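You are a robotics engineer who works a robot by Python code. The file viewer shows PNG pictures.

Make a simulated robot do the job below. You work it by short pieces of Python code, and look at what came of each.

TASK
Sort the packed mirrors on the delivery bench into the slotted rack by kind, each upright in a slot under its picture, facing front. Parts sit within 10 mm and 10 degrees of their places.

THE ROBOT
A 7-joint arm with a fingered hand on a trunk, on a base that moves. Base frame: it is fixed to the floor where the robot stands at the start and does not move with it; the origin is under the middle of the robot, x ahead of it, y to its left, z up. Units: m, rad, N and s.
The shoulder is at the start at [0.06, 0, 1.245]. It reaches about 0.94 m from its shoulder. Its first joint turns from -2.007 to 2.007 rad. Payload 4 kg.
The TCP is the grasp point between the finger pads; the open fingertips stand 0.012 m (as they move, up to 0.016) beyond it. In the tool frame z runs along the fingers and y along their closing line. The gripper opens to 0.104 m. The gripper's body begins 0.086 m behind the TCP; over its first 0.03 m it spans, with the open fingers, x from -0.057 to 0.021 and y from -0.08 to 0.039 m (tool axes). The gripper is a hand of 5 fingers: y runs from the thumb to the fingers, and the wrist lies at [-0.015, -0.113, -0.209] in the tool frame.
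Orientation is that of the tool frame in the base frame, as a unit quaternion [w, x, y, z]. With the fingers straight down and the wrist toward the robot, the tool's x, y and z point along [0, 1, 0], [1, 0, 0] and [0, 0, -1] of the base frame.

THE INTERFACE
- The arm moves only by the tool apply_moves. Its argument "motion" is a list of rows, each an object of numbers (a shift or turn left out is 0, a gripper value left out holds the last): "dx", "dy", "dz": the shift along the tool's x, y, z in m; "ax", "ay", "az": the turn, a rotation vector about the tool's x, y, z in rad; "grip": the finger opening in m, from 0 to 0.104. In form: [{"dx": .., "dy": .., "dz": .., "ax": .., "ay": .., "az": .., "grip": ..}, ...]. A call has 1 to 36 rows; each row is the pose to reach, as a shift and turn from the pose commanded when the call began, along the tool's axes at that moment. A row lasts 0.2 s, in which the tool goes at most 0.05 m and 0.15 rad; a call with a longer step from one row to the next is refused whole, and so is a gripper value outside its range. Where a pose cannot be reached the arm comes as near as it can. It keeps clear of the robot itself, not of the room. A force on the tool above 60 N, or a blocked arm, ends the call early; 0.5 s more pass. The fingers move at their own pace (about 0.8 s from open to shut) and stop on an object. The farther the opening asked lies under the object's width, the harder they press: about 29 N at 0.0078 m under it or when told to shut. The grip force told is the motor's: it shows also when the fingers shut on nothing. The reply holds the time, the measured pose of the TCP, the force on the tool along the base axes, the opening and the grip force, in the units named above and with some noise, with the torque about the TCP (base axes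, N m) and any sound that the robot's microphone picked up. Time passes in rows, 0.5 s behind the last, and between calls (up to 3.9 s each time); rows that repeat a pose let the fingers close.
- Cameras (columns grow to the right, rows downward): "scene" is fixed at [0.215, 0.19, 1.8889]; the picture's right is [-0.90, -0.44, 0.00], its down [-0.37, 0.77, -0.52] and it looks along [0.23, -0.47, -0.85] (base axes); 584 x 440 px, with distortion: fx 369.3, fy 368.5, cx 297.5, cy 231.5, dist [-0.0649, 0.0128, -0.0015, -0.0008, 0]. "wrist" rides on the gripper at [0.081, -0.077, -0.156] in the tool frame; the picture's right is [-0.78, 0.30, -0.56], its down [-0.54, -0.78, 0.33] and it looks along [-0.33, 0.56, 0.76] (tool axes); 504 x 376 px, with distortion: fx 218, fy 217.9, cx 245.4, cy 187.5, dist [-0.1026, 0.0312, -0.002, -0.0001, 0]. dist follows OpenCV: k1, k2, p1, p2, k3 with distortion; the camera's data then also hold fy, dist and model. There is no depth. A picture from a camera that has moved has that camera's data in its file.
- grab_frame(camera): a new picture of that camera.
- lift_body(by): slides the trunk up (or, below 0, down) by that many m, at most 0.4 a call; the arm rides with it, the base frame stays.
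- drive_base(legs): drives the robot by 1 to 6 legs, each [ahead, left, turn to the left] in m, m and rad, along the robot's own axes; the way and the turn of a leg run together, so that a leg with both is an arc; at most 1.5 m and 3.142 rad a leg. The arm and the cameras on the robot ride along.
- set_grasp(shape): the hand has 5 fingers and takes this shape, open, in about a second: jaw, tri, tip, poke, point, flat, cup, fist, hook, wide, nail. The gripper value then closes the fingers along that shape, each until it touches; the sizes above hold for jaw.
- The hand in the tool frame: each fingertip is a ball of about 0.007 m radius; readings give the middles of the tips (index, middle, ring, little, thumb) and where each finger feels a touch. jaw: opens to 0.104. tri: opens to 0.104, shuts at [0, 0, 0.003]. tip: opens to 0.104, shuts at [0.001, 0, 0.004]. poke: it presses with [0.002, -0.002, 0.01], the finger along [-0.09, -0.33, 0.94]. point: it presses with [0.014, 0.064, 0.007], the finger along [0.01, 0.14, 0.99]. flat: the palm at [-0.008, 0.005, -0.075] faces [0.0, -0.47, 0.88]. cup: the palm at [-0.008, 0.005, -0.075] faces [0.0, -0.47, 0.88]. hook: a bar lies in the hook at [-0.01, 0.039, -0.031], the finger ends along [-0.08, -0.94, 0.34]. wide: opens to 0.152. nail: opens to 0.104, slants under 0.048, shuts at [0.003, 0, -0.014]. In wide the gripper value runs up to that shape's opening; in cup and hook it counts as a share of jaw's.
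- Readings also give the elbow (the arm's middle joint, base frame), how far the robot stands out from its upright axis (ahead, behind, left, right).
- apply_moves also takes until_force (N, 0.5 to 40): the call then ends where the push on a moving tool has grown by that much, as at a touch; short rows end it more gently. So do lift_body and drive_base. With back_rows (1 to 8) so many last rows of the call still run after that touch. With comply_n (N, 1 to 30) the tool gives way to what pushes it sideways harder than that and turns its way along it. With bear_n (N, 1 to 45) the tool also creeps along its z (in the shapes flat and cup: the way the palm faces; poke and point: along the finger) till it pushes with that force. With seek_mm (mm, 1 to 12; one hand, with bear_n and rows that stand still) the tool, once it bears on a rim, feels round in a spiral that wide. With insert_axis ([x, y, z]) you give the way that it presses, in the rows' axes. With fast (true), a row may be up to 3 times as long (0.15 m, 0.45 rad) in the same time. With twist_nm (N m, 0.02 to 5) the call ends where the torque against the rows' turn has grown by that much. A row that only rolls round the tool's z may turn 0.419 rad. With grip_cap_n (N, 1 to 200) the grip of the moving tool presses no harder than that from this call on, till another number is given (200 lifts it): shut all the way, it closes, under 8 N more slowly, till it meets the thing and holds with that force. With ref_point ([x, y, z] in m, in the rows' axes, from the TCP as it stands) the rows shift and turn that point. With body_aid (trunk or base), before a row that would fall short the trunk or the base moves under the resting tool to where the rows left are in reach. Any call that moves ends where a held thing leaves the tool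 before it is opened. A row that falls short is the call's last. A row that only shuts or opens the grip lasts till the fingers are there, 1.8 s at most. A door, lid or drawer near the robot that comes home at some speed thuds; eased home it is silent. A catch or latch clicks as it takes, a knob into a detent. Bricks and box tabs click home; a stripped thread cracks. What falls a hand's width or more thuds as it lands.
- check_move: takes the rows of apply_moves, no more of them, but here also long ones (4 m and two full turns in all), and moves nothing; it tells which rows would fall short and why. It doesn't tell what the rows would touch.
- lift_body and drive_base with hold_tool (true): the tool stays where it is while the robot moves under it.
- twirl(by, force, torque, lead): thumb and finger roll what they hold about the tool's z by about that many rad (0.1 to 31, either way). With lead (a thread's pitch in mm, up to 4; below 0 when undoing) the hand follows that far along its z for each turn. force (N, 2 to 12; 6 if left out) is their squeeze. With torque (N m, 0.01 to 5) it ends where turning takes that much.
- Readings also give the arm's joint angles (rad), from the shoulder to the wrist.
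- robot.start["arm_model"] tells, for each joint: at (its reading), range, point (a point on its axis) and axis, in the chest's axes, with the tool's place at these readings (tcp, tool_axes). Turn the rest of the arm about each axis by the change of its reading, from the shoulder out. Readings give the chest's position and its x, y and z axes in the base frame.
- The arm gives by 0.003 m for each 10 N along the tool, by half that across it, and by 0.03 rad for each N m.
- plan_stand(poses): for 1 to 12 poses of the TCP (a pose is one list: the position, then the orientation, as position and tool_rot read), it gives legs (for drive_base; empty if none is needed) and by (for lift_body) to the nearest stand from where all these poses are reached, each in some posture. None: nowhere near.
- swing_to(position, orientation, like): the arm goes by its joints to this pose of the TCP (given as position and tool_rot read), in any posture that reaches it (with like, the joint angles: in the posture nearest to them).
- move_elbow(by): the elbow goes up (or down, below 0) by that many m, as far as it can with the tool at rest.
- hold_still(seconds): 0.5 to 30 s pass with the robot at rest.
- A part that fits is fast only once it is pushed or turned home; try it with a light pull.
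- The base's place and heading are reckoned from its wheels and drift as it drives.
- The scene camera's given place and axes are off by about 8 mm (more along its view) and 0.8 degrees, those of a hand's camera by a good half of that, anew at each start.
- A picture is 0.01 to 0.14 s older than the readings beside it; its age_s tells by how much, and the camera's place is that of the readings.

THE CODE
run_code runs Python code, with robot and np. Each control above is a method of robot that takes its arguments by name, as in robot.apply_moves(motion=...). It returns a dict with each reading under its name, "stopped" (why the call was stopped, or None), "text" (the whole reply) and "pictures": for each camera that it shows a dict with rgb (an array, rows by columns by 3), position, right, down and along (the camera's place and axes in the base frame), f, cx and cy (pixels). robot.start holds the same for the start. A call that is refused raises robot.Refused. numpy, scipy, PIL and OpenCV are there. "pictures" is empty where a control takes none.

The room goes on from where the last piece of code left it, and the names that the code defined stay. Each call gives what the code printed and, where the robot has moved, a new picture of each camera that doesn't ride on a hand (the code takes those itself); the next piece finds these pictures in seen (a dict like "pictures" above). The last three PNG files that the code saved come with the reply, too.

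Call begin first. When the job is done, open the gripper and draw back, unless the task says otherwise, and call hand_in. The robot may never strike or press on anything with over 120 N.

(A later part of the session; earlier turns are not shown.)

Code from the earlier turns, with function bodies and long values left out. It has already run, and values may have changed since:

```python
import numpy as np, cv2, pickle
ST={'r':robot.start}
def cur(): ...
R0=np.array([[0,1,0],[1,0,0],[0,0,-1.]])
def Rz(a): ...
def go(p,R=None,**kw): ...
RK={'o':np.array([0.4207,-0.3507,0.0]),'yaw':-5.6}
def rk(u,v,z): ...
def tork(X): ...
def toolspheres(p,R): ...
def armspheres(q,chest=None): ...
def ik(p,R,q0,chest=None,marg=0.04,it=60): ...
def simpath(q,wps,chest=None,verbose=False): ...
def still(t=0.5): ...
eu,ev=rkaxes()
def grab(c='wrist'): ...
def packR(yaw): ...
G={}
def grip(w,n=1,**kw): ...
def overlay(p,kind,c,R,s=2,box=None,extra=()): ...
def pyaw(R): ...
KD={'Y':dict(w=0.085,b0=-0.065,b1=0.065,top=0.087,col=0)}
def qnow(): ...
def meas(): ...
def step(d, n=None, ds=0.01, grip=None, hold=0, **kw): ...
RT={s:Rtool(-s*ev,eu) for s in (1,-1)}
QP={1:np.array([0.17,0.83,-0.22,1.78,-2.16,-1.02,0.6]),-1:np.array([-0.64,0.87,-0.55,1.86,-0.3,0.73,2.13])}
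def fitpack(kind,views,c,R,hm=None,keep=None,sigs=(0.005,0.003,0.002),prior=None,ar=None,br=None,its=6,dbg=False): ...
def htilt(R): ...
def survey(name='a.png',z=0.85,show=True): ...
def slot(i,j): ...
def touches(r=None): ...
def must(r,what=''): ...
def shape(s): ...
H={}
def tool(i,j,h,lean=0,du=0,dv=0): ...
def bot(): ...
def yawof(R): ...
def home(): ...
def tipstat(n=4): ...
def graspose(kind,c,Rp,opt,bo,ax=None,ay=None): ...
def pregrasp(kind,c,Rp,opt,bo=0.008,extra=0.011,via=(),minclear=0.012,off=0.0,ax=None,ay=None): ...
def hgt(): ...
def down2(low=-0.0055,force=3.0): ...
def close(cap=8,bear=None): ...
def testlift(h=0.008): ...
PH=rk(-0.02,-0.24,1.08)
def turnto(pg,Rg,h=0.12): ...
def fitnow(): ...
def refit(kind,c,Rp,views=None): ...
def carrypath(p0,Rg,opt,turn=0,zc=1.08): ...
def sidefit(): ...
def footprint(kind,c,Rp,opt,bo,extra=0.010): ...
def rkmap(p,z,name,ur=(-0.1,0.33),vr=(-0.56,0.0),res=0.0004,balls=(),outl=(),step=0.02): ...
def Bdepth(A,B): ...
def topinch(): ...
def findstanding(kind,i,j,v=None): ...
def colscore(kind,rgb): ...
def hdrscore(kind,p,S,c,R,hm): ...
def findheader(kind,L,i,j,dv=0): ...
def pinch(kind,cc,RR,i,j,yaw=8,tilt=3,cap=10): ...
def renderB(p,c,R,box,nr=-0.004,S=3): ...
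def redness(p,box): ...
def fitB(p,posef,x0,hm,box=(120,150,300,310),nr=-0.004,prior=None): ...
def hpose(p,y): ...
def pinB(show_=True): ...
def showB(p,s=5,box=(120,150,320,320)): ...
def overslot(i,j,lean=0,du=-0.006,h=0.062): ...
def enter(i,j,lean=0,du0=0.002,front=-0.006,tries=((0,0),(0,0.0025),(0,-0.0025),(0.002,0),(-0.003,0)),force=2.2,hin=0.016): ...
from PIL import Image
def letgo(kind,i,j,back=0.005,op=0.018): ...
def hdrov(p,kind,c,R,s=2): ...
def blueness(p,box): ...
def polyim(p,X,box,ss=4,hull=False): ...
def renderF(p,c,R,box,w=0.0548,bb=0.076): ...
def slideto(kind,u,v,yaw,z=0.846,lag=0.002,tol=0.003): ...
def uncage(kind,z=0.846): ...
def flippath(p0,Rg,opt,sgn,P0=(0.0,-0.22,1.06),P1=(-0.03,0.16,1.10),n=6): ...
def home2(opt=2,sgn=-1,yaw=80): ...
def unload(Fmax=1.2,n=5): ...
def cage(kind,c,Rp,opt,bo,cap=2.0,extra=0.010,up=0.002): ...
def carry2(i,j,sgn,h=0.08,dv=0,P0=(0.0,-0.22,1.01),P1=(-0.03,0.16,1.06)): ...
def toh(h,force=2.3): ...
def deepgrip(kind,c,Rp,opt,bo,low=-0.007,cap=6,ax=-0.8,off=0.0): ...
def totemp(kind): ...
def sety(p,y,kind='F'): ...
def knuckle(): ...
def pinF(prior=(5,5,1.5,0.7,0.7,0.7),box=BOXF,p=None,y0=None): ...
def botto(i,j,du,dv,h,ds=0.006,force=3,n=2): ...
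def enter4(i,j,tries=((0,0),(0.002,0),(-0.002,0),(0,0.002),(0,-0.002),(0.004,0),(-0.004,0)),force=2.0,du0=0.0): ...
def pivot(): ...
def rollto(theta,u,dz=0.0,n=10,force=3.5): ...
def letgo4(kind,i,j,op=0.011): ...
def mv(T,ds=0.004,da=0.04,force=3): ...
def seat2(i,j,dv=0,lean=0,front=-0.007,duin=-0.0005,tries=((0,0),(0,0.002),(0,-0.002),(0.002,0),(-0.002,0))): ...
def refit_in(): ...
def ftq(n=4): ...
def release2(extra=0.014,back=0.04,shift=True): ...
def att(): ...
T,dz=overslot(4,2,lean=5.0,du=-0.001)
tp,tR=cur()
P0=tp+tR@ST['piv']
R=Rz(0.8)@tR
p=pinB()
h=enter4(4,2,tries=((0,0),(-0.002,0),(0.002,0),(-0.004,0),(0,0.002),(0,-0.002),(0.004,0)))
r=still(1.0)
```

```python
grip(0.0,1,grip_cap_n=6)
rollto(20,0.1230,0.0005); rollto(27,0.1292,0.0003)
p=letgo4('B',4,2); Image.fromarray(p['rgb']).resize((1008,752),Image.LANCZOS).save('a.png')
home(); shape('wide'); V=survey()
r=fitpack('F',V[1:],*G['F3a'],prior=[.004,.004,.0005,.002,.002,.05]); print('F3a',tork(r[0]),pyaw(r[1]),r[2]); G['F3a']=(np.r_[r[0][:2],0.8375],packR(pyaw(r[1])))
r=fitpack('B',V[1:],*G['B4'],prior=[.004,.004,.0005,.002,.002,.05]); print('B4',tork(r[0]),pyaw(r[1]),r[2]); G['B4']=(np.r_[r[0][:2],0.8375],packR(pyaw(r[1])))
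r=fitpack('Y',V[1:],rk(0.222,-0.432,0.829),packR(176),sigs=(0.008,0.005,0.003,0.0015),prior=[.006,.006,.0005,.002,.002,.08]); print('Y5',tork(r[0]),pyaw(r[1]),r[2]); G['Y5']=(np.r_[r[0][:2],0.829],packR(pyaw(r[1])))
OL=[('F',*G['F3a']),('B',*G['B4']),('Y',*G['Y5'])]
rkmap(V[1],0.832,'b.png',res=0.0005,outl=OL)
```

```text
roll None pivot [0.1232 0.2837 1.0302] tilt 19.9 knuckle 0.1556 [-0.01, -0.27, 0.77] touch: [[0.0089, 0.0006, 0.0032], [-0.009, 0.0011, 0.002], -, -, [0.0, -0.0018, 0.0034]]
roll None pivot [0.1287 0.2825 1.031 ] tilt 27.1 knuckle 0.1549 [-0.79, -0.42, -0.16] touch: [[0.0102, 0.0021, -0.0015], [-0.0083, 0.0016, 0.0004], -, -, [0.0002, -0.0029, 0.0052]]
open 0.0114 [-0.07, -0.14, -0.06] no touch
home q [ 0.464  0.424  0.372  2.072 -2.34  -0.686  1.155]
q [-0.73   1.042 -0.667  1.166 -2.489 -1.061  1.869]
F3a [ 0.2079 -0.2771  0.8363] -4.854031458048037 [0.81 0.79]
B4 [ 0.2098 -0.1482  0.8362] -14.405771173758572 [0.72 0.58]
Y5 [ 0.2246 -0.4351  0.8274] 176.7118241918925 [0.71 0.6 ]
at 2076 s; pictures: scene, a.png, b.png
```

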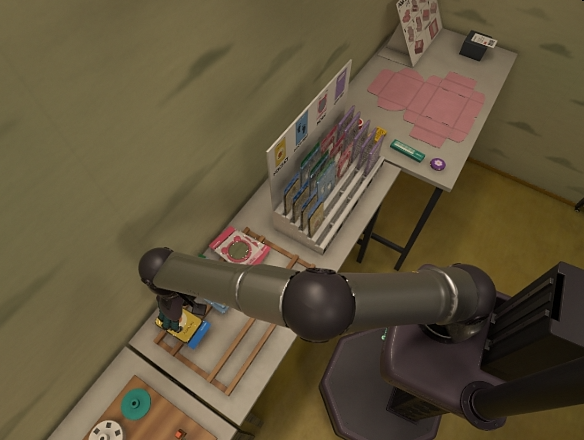

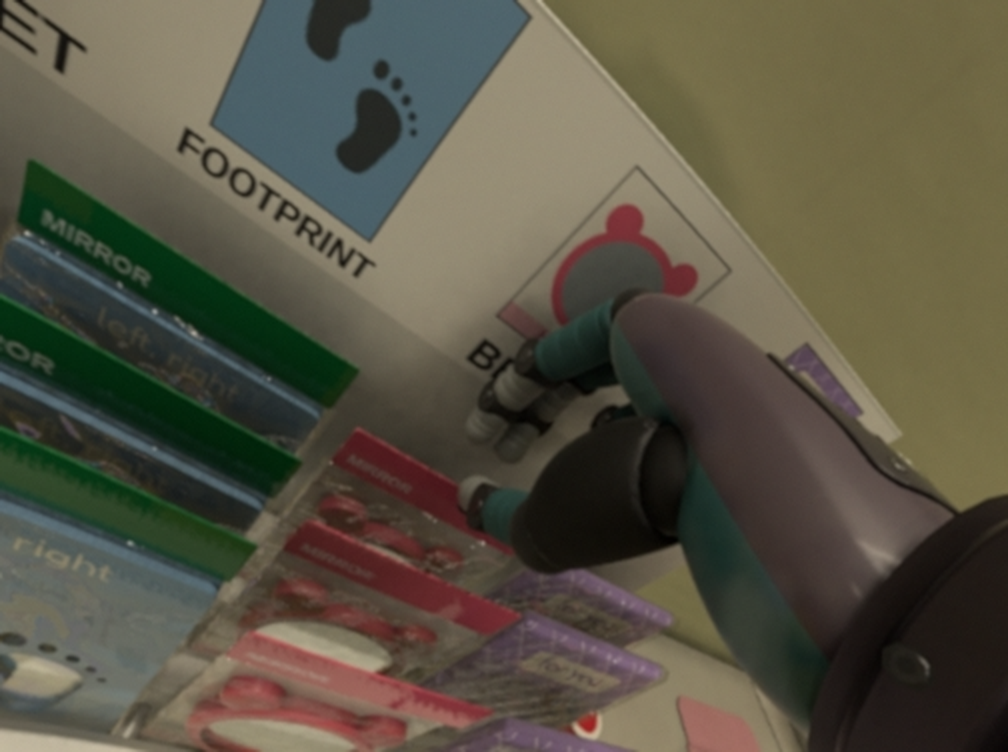

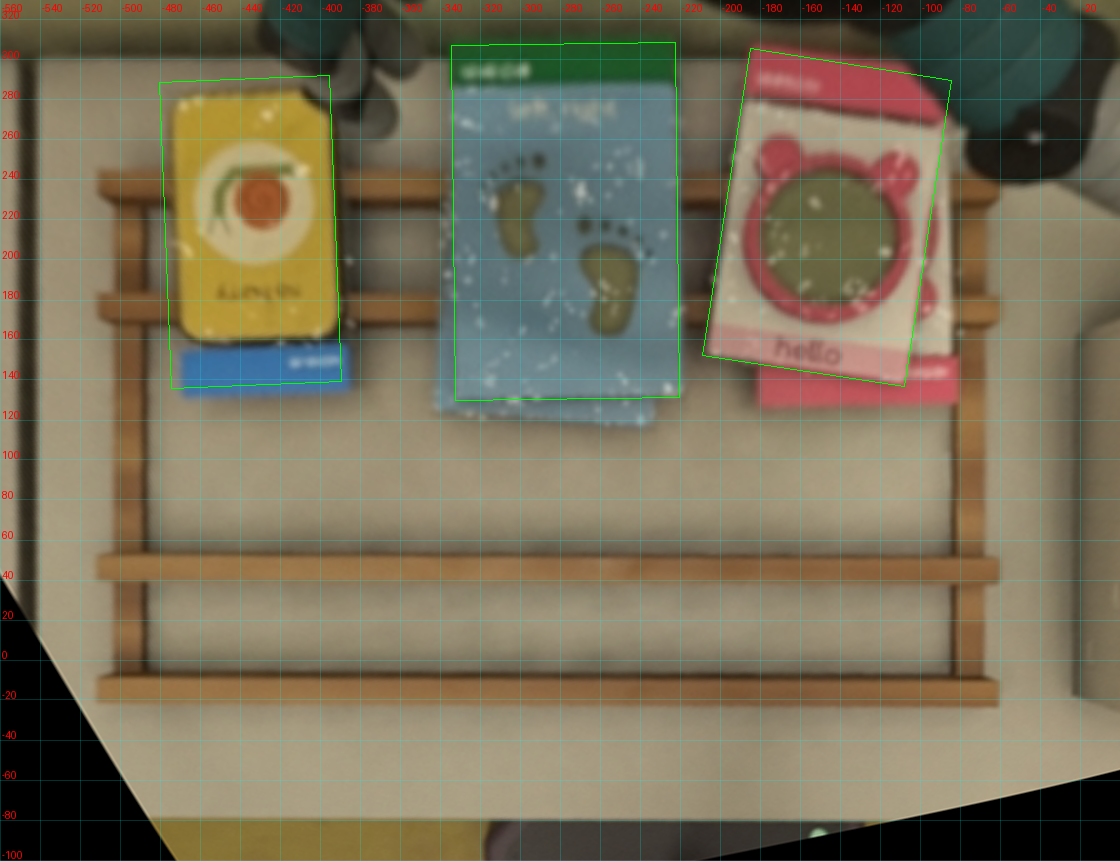

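```python
c,Rp=G['B4']
for bo in (-0.012,-0.02):
    pg,Rg=graspose('B',c,Rp,2,bo,ax=0,ay=3); print(bo,tork(pg),yawof(Rg))
    q,e=ik(PH,Rz(yawof(Rg))@R0,QP[-1]); q,o=simpath(q,[(pg+[0,0,0.17],Rg),(pg+[0,0,0.05],Rg),(pg,Rg)],verbose=True)
c2,R2=rk(0.185,-0.135,0.8375),packR(RK['yaw']); pg,Rg=graspose('B',c2,R2,2,0.016,ax=-0.8,ay=3)
q,o=simpath(q,[(pg,Rg)]+carrypath(pg,Rg,2)+[(rk(*(slot(0,1)+[-0.008,0,0.18])),RT[-1]),(rk(*(slot(0,1)+[0,0,0.082])),RT[-1])],verbose=True)
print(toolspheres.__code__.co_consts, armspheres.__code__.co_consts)
```

```text
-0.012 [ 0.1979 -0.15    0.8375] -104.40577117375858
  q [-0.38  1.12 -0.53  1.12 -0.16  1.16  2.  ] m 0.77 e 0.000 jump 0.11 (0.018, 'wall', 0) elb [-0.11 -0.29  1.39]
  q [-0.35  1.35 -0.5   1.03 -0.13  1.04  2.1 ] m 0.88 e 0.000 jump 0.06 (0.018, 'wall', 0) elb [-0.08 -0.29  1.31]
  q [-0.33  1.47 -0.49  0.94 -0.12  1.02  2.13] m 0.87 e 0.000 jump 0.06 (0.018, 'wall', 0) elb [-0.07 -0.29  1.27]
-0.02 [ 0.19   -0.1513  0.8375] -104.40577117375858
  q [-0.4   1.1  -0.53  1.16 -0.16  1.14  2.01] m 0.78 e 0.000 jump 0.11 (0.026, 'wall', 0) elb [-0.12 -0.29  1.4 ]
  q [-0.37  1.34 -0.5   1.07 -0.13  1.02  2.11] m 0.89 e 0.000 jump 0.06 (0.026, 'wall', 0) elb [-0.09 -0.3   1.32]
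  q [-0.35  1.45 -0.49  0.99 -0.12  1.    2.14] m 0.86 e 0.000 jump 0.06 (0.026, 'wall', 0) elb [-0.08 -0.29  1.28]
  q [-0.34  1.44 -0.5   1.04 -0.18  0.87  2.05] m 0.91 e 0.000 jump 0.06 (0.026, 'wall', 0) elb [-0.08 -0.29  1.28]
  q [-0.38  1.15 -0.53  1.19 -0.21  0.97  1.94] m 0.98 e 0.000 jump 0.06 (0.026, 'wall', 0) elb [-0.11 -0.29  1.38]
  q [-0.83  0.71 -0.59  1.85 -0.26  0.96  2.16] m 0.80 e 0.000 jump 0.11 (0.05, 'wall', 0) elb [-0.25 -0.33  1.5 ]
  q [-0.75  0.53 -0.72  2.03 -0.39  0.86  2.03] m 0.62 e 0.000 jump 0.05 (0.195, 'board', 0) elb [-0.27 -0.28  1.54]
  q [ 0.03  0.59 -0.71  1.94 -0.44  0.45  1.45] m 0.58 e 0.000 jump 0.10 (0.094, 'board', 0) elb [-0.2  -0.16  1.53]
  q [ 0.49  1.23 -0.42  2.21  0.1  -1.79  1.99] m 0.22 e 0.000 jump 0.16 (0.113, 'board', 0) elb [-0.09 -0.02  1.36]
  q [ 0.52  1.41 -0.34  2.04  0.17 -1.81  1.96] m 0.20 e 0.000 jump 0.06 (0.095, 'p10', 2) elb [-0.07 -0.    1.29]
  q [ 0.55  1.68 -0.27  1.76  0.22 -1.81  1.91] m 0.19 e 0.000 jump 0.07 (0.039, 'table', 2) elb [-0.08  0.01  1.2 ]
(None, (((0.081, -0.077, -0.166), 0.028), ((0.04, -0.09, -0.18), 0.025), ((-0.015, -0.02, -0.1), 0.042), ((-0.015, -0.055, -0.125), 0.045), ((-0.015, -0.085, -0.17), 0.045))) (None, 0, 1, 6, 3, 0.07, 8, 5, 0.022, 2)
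at 2076 s; pictures: none, as the robot has not moved
```

```python
c,Rp=G['B4']; pg,Rg=graspose('B',c,Rp,2,-0.016,ax=0,ay=3); turnto(pg,Rg)
c,Rp=refit('B',c,Rp)[:2]; print(tork(c),pyaw(Rp)); p=grab()
overlay(p,'B',c,Rp).save('a.png')
rkmap(p,0.833,'b.png',ur=(0.08,0.33),vr=(-0.28,-0.03),res=0.0003,balls=footprint('B',c,Rp,2,-0.016,extra=0.008),outl=[('B',c,Rp),('F',*G['F3a'])])
```

```text
swing q [-0.87  0.63 -0.57  1.82 -0.22  1.16  2.27] 0.0 ((0.169, 'board', 2), np.float64(1.08), np.float64(0.13))
swing q [-0.87  0.63 -0.57  1.82 -0.22  1.16  2.27] 0.0 ((0.169, 'board', 2), np.float64(1.08), np.float64(0.13))
t 2081.4 pos [0.4244, -0.112, 1.0792] F [0.1, -0.1, -0.4] w 0.1513 gf 0.1 q [-0.857, 0.623, -0.565, 1.812, -0.229, 1.168, 2.278] stop None
q [-0.386  1.203 -0.525  1.119 -0.143  1.094  2.047]
refit [ 0.002   0.0023 -0.0001] -14.1 [0.73]
[ 0.2115 -0.1507  0.8375] -14.101298108080531
at 2084 s; pictures: scene, a.png, b.png
```

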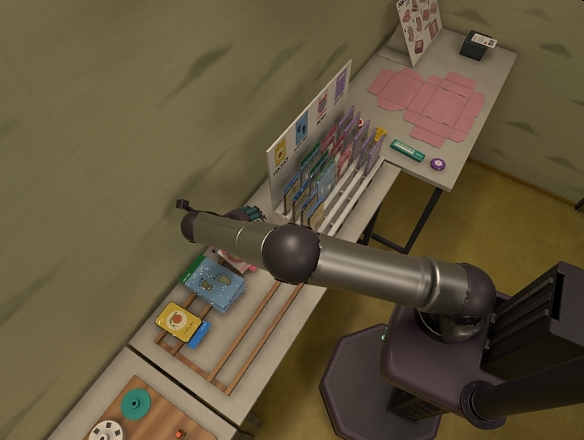

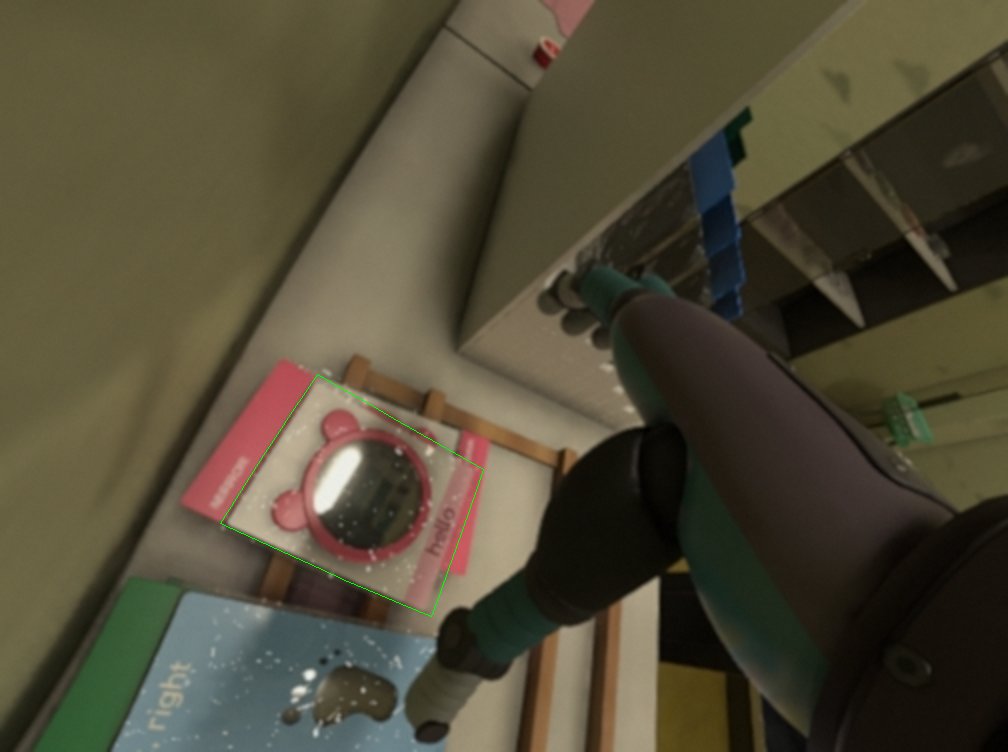

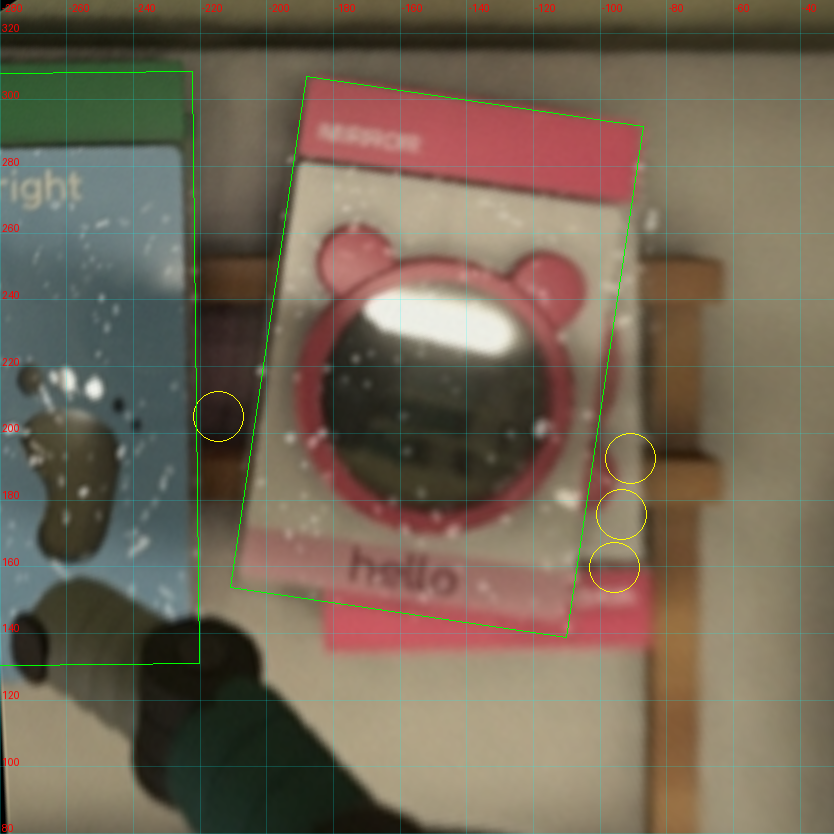

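```python
def cage(kind,c,Rp,opt,bo,cap=2.0,extra=0.010,up=0.002):
    pregrasp(kind,c,Rp,opt,bo,extra=extra,ax=0,ay=3 if kind!='Y' else None); down2(low=-0.003,force=1.8)
    if hgt()>0.004: raise RuntimeError('landed high')
    step([0,0,up],n=2); r=grip(KD[kind]['w']-0.012,1,grip_cap_n=cap); unload(n=3)
cage('B',c,Rp,2,-0.014,cap=2.5,extra=0.008)
p=grab(); overlay(p,'B',H['c'],H['Rp']).save('a.png')
```

```text
q [-0.38  1.25 -0.52  1.09 -0.14  1.08  2.06] m 0.93 e 0.000 jump 0.04 (0.018, 'wall', 0) elb [-0.09 -0.3   1.35]
  q [-0.35  1.47 -0.49  0.95 -0.12  1.01  2.13] m 0.87 e 0.000 jump 0.06 (0.018, 'wall', 0) elb [-0.07 -0.29  1.28]
gap 0.1096
down: h 0.0001 touched no touch [0.2, 0.7, -0.1]
h 0.0024 [0.12, 0.05, 1.58]
h 0.0026 [-0.11, 0.06, 0.38]
  tips: i ctr 4.5 touch 4.0 (dy -5.9); m ctr 3.9 touch 3.9 (dy -6.5); r ctr 0.1 touch 1.9 (dy -4.7); t ctr 2.3 touch 4.0 (dy 6.1) F [-0.3  0.2  0.6] gap 0.1004
at 2097 s; pictures: scene, a.png
```

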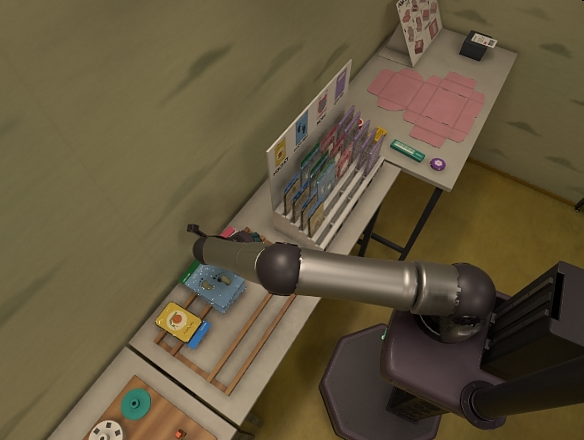

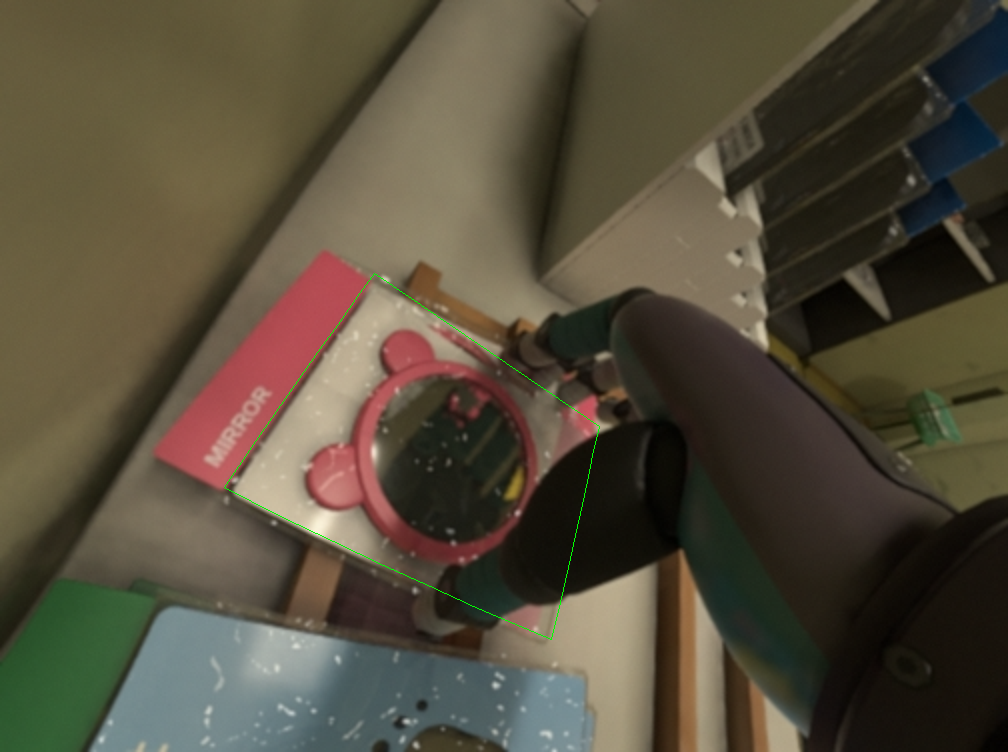

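```python
p=slideto('B',0.191,-0.1345,-4.5,z=0.8375,tol=0.002,lag=0.001)
c,Rp,p=uncage('B',z=0.8375)
rkmap(p,0.829,'a.png',ur=(0.08,0.33),vr=(-0.24,-0.03),res=0.0003,balls=footprint('B',c,Rp,2,0.016),outl=[('B',c,Rp)]); overlay(p,'B',c,Rp).save('b.png')
```

```text
pack [ 0.2115 -0.1525  0.8377] -14.8 [0.7] to go [-0.0221 -0.016   0.    ] 10.3
slide None [-0.2, 0.7, 0.6]
  tips: i ctr 4.5 touch 3.7 (dy -6.6); m ctr 3.9 touch 4.0 (dy -7.3); r ctr -0.3 touch 2.0 (dy -6.7); t ctr 1.9 touch 2.9 (dy 5.8) F [-0.6  0.2  1.3] gap 0.1007
pack [ 0.1903 -0.1339  0.8373] -4.5 [0.71] to go [0.0007 0.0006 0.    ] -0.0
lies at [ 0.1899 -0.1339  0.838 ] -4.463529455370143 [0.72]
at 2103 s; pictures: scene, a.png, b.png
```

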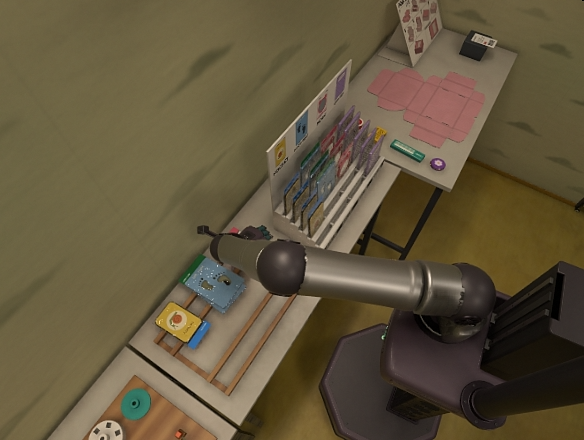

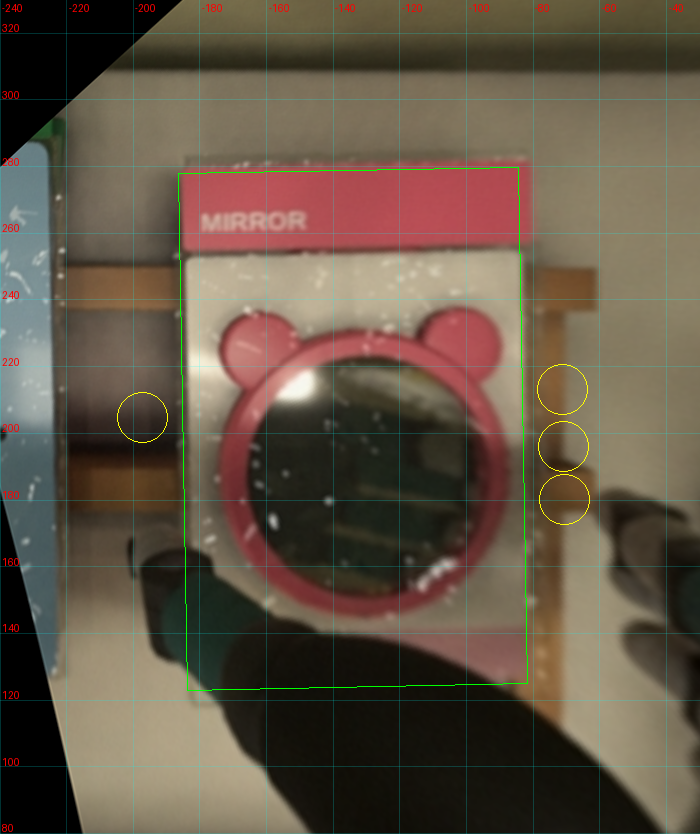

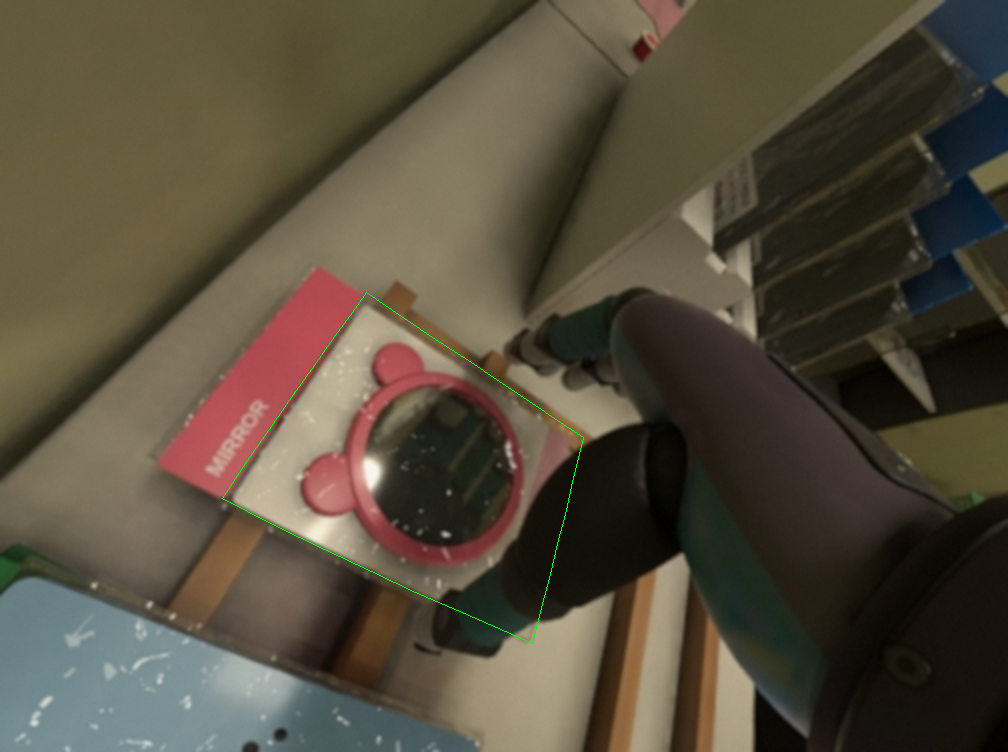

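```python
deepgrip('B',c,Rp,2,0.014,low=-0.0045,cap=5,ax=-0.5)
```

```text
q [-0.38  1.22 -0.54  1.18 -0.18  0.92  1.94] m 1.00 e 0.000 jump 0.04 (0.024, 'wall', 0) elb [-0.1  -0.29  1.36]
  q [-0.35  1.44 -0.51  1.05 -0.16  0.85  2.02] m 0.98 e 0.000 jump 0.06 (0.024, 'wall', 0) elb [-0.08 -0.29  1.28]
gap 0.1104
down: h -0.0008 free no touch [0.4, 0.1, 0.3]
h -0.0046
closed h -0.0025 4.4 [-0.09, -0.31, 1.61] None
  tips: i ctr 3.5 touch -1.1 (dy -6.7); m ctr 4.0 touch 7.1 (dy -4.7); r ctr -0.3 touch 0.2 (dy -5.4); t ctr 1.2 touch -2.0 (dy 6.9) F [ 0.1 -0.   1.5] gap 0.1027
  tips: i ctr 3.5 touch -1.4 (dy -6.5); r ctr 0.4 touch -0.3 (dy -5.5); t ctr 1.6 touch -2.1 (dy 6.9) F [ 0.1 -0.  -0.7] gap 0.1018
  tips: i ctr 5.2 touch 11.7 (dy 0.7); m ctr 3.6 touch 11.3 (dy -0.5); t ctr 4.0 touch 11.0 (dy 2.8) F [0.2 0.7 2.9] gap 0.0877
inhand [-0.0142  0.     -0.0034] -> [-0.0122 -0.0009 -0.0025] rot [-6.1  0.7 -2.1] [0.65]
at 2123 s; pictures: scene, a.png
```

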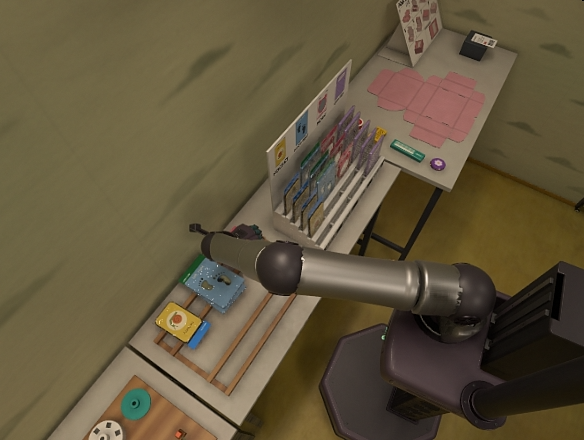

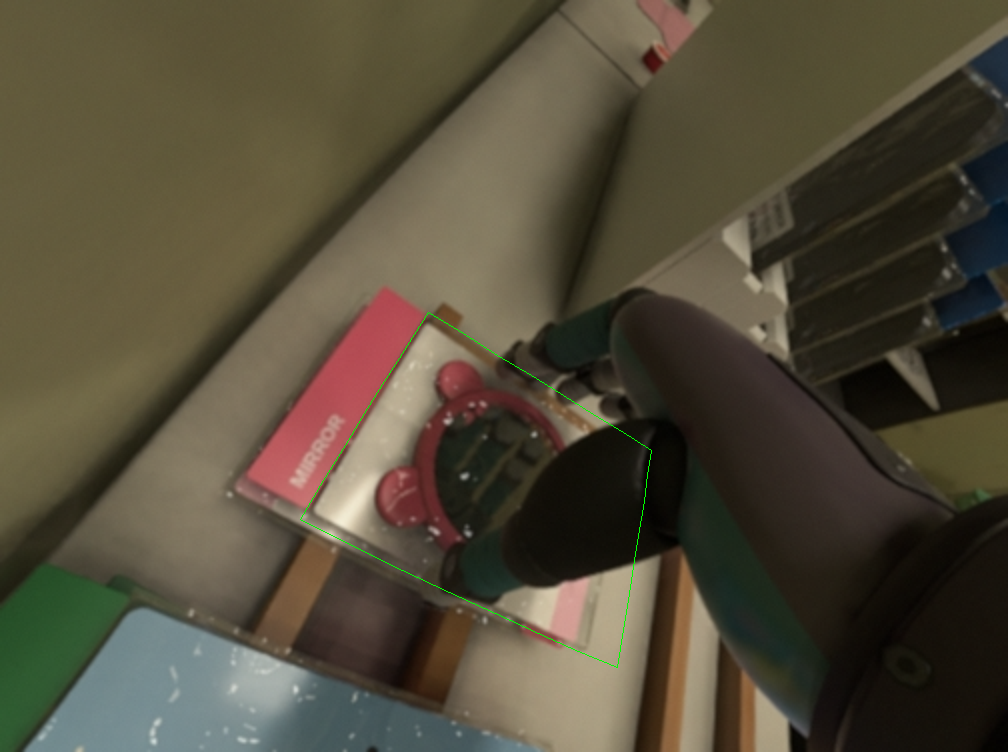

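```python
step([0,0,0.004]); grip(0.112); must(step([0,0,0.03]-eu*0.01,ds=0.008)); still(0.5)
p=grab(); c,Rp,q=fitpack('B',[p],H['c'],H['Rp'],prior=[.004,.004,.0005,.002,.002,.05]); print(tork(c),pyaw(Rp),q); c=np.r_[c[:2],0.8375]; Rp=packR(pyaw(Rp))
rkmap(p,0.827,'a.png',ur=(0.08,0.33),vr=(-0.24,-0.03),res=0.00025,outl=[('B',c,Rp)]); overlay(p,'B',c,Rp).save('b.png')
```

```text
[ 0.1906 -0.1312  0.8377] -6.722818509257964 [0.73]
at 2130 s; pictures: scene, a.png, b.png
```

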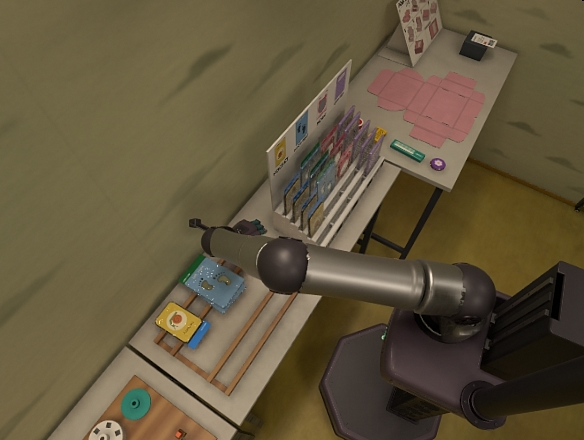

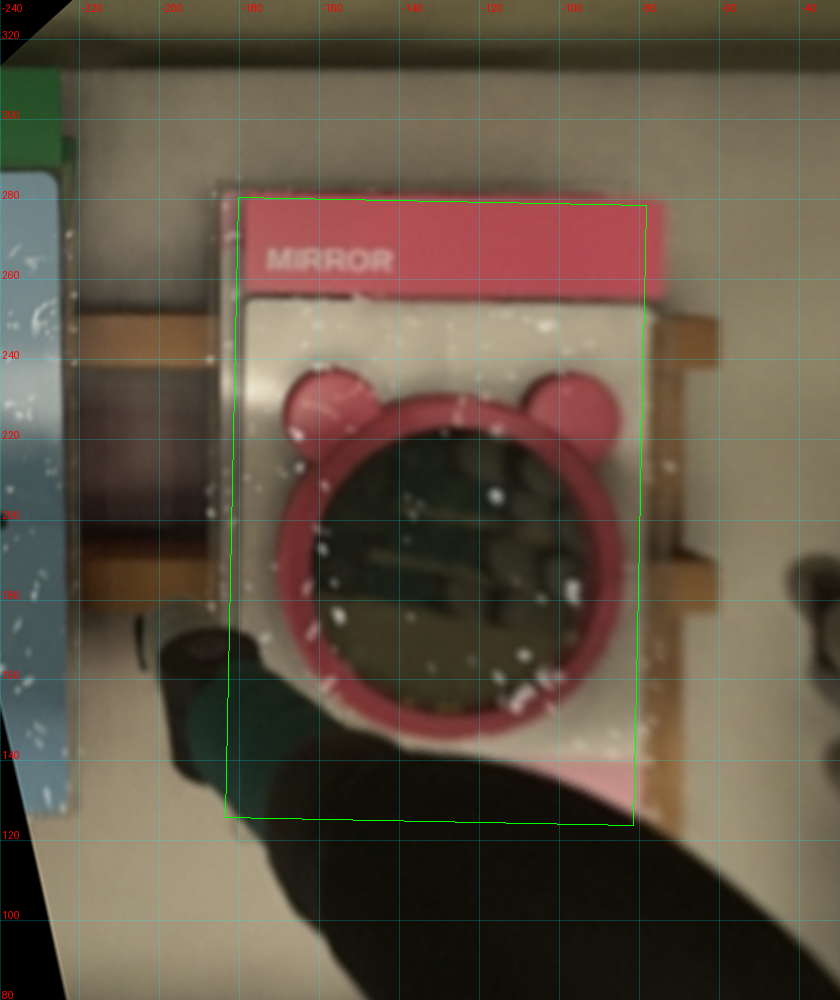

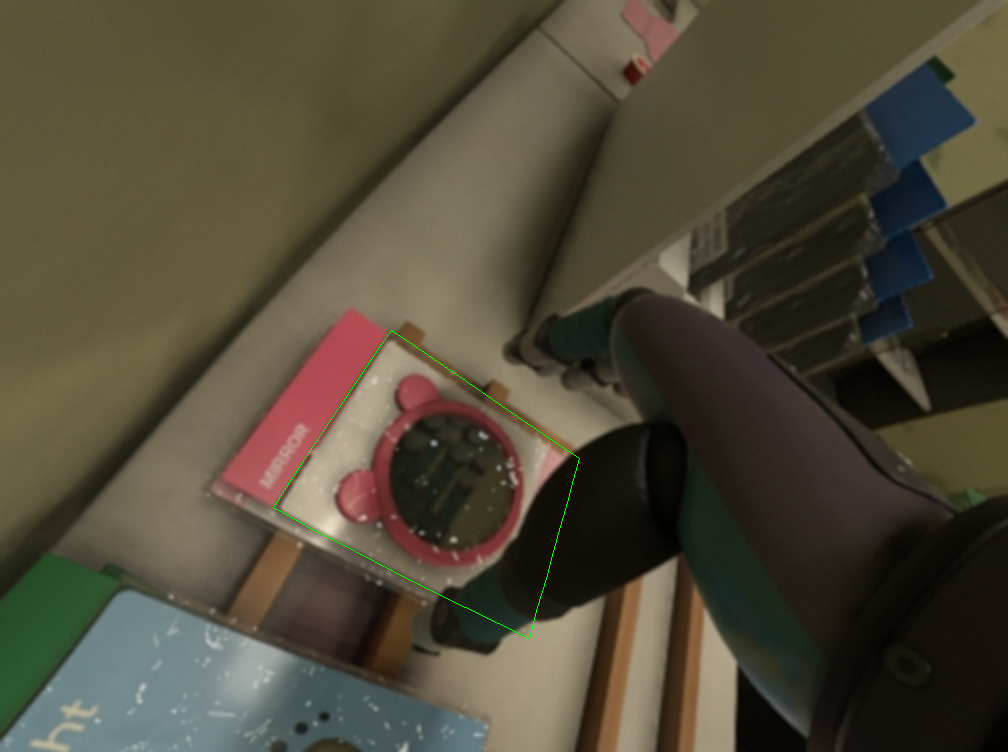

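```python
pregrasp('B',c,Rp,2,0.010,extra=0.010,ax=1.6,ay=4); down2(low=-0.003,force=2.3); toh(-0.0038)
close(4.5); testlift(0.005)
H['HC0']=H['HC'].copy(); H['HR0']=H['HR'].copy(); p=sidefit(); tp,tR=meas(); overlay(p,'B',tp+tR@H['HC'],tR@H['HR']).save('a.png'); print(hgt())
```

```text
q [-0.37  1.2  -0.54  1.2  -0.14  0.9   1.94] m 1.04 e 0.000 jump 0.07 (0.028, 'wall', 0) elb [-0.1  -0.29  1.37]
  q [-0.34  1.43 -0.52  1.08 -0.12  0.83  2.02] m 0.98 e 0.000 jump 0.06 (0.028, 'wall', 0) elb [-0.07 -0.29  1.29]
gap 0.1106
down: h -0.0018 free no touch [-0.1, -0.5, -0.9]
h -0.0043
closed h -0.0038 4.5 [0.05, 0.75, 0.86] None
  tips: i ctr 4.0 touch -4.3 (dy -8.5); m ctr 3.6 touch 5.8 (dy -3.5); r ctr -0.2 touch -0.1 (dy -5.1); t ctr 0.7 touch -1.8 (dy 6.7) F [0.3 0.1 1.2] gap 0.1012
  tips: i ctr 4.0 touch -3.3 (dy -8.5); m ctr 3.6 touch 3.9 (dy -5.3); r ctr 0.1 touch -0.1 (dy -4.6); t ctr 0.8 touch -2.4 (dy 6.8) F [-0.3 -0.3  0. ] gap 0.1019
  tips: i ctr 4.0 touch -2.9 (dy -8.4); m ctr 3.6 touch 3.6 (dy -5.9); r ctr 0.4 touch 1.2 (dy -6.1); t ctr 1.2 touch 3.2 (dy 6.6) F [ 0.5 -0.   0. ] gap 0.1019
inhand [-0.0084  0.     -0.0043] -> [-0.01   -0.0043 -0.0044] rot [-1.1 -0.8 -0.1] [0.68]
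0.0003818752291664395
at 2151 s; pictures: scene, a.png
```

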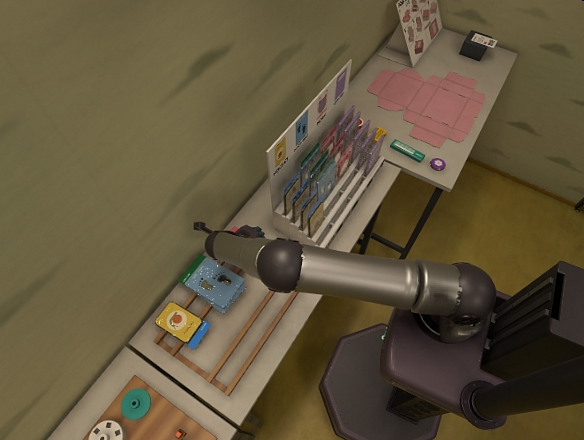

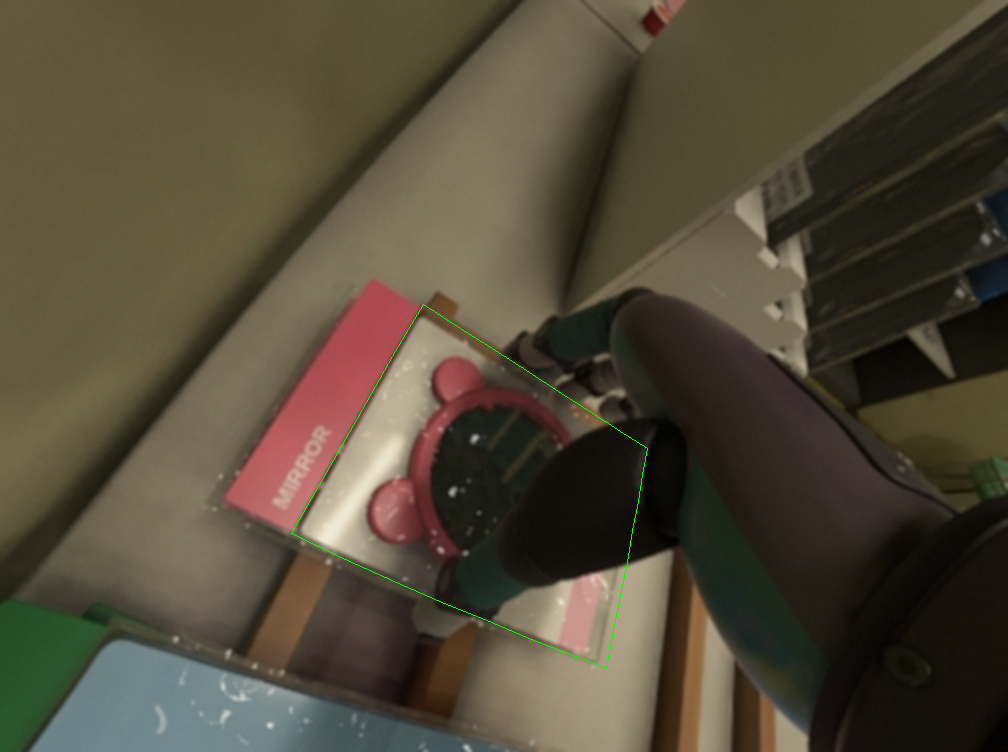

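```python
tipstat(4); p=grab(); tp,tR=meas()
cc,RR,q=fitpack('B',[p],tp+tR@H['HC'],tR@H['HR'],prior=[.003,.003,.004,.08,.1,.03],sigs=(0.004,0.0025,0.0015),its=10); print(tork(cc),np.degrees(cv2.Rodrigues(H['Rp'].T@RR)[0].ravel()).round(1),q)
```

```text
tips: i ctr 4.0 touch -3.1 (dy -8.5); m ctr 3.6 touch 3.9 (dy -6.2); r ctr 0.9 touch 0.9 (dy -6.2); t ctr 1.5 touch 1.9 (dy 6.9) F [ 0.2 -0.3 -0.5] gap 0.1020
[ 0.1904 -0.1357  0.8398] [-3.4 -5.1 -0.1] [0.68]
at 2152 s; pictures: scene
```

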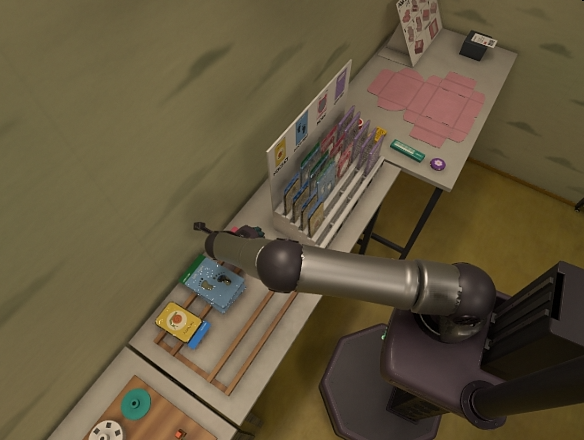

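```python
step([0,0,-0.001]); grip(0.112); step([0,0,0.006]); still(0.5)
p=grab(); c,Rp,q=fitpack('B',[p],H['c'],H['Rp'],prior=[.004,.004,.0005,.002,.002,.05]); print(tork(c),pyaw(Rp),q); c=np.r_[c[:2],0.8375]; Rp=packR(pyaw(Rp))
cage('B',c,Rp,2,0.004,cap=2.0,extra=0.010,up=0.0035)
p=slideto('B',0.191,-0.119,-5,z=0.8375,tol=0.002,lag=0.001)
c,Rp,p=uncage('B',z=0.8375)
rkmap(p,0.829,'a.png',ur=(0.08,0.33),vr=(-0.24,-0.03),res=0.0003,balls=footprint('B',c,Rp,2,0.010),outl=[('B',c,Rp)]); overlay(p,'B',c,Rp).save('b.png')
```

```text
[ 0.1905 -0.1366  0.8375] -6.463688317709973 [0.69]
  q [-0.39  1.22 -0.55  1.2  -0.16  0.92  1.96] m 0.99 e 0.000 jump 0.05 (0.031, 'wall', 0) elb [-0.1  -0.3   1.36]
  q [-0.36  1.44 -0.52  1.07 -0.13  0.86  2.04] m 0.96 e 0.000 jump 0.06 (0.031, 'wall', 0) elb [-0.08 -0.3   1.29]
gap 0.1124
down: h -0.0016 free no touch [0.2, 0.1, 0.0]
h 0.0009 [0.0, -0.36, 0.18]
  tips: i ctr 3.4 touch 2.6 (dy -5.2); m ctr 3.2 touch 9.6 (dy -1.1); r ctr 0.0 touch 0.9 (dy -6.0); t ctr 0.9 touch 1.6 (dy 5.8) F [-0.1 -0.8  0. ] gap 0.0998
pack [ 0.1905 -0.1436  0.8377] -6.9 [0.68] to go [-0.0019 -0.0245  0.    ] 1.9
slide None [-0.4, 0.0, 0.5]
  tips: i ctr 3.4 touch 2.6 (dy -6.1); r ctr 0.0 touch 0.8 (dy -5.7); t ctr 0.8 touch 1.8 (dy 6.6) F [ 0.  -0.5  0.2] gap 0.1009
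pack [ 0.1912 -0.1173  0.8377] -5.2 [0.69] to go [-0.0001  0.0017  0.    ] 0.2
lies at [ 0.191  -0.1164  0.8379] -5.226049946262329 [0.7]
at 2171 s; pictures: scene, a.png, b.png
```

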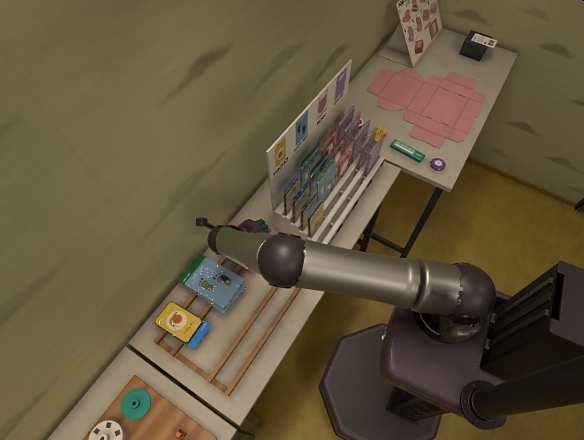

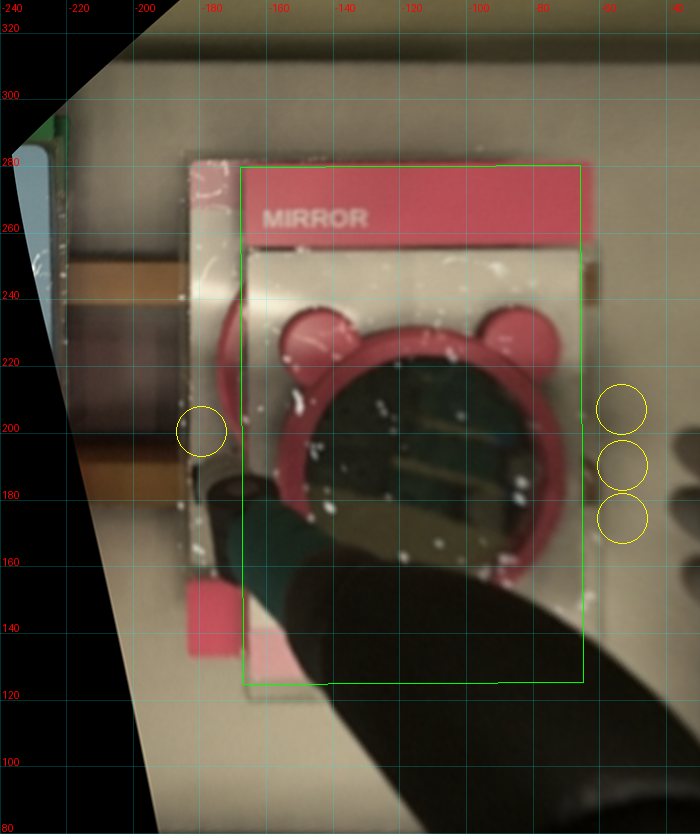

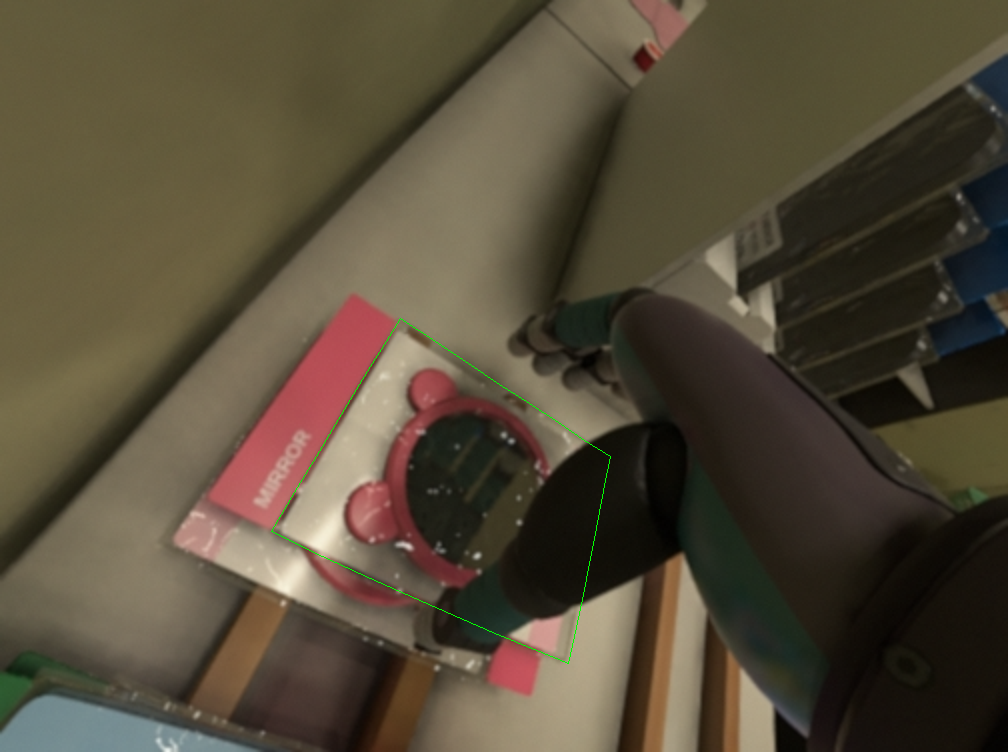

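```python
pregrasp('B',c,Rp,2,0.009,extra=0.009,ax=1.0,ay=4); down2(low=-0.005,force=2.3); r=still(0.5); print(hgt(),r['mean force'],touches(r))
if r['mean force'][2]<0.8: step([0,0,-0.003],ds=0.001,until_force=1.8); r=still(0.5); print(hgt(),r['mean force'],touches(r))
close(4.5); testlift(0.006)
H['HC0']=H['HC'].copy(); H['HR0']=H['HR'].copy(); p=sidefit(); tp,tR=meas(); overlay(p,'B',tp+tR@H['HC'],tR@H['HR']).save('a.png'); print(hgt())
def freefit_in():
    p=grab(); tp,tR=meas()
    cc,RR,q=fitpack(H['kind'],[p],tp+tR@H['HC'],tR@H['HR'],prior=[.003,.003,.004,.08,.1,.03],sigs=(0.004,0.0025,0.0015),its=10); print('free fit',tork(cc),tR.T@(cc-tp),np.degrees(cv2.Rodrigues(H['Rp'].T@RR)[0].ravel()).round(1),q)
freefit_in()
```

```text
q [-0.35  1.19 -0.53  1.23 -0.18  0.86  1.93] m 1.03 e 0.000 jump 0.07 (0.03, 'wall', 0) elb [-0.1  -0.28  1.37]
  q [-0.32  1.42 -0.51  1.1  -0.16  0.79  2.01] m 0.99 e 0.000 jump 0.06 (0.03, 'wall', 0) elb [-0.07 -0.28  1.29]
gap 0.1112
down: h -0.0052 free touch: [-, -, -, -, [-0.0012, -0.063, 0.0066]] [0.2, 0.3, 0.6]
-0.005179810160704235 [0.41, 0.11, 0.63] touch: [-, -, -, -, [-0.0011, -0.0631, 0.0067]]
-0.006289882449602935 [0.55, -0.02, 0.92] touch: [-, -, -, -, [0.0, -0.0633, 0.0063]]
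closed h -0.0048 4.2 [-0.14, -0.11, 3.28] None
  tips: i ctr 3.1 touch -0.8 (dy -5.0); m ctr 3.0 touch 2.8 (dy -5.4); r ctr -0.1 touch 0.2 (dy -5.4); l ctr -13.9 touch -7.8 (dy 1.0); t ctr 1.6 touch -1.0 (dy 6.1) F [-0.5 -0.2  3.4] gap 0.0997
  tips: i ctr 3.1 touch 0.0 (dy -5.1); m ctr 3.0 touch 2.8 (dy -4.7); r ctr 0.3 touch 0.1 (dy -6.3); t ctr 0.8 touch 0.4 (dy 6.0) F [ 0.3 -0.1 -0.7] gap 0.0996
  tips: i ctr 2.5 touch -0.1 (dy -3.7); m ctr 3.0 touch 3.3 (dy -5.1); r ctr 0.1 touch -0.4 (dy -5.7); t ctr 1.7 touch -1.0 (dy 6.3) F [-0.7 -0.1 -0.8] gap 0.0990
inhand [-0.0092  0.     -0.0053] -> [-0.0105 -0.0044 -0.0061] rot [ 1.2 -1.  -0.3] [0.68]
-0.0007124675976697414
free fit [ 0.1914 -0.1214  0.8414] [-0.0105 -0.0047 -0.0052] [-1.5 -5.2 -0.3] [0.69]
at 2190 s; pictures: scene, a.png
```

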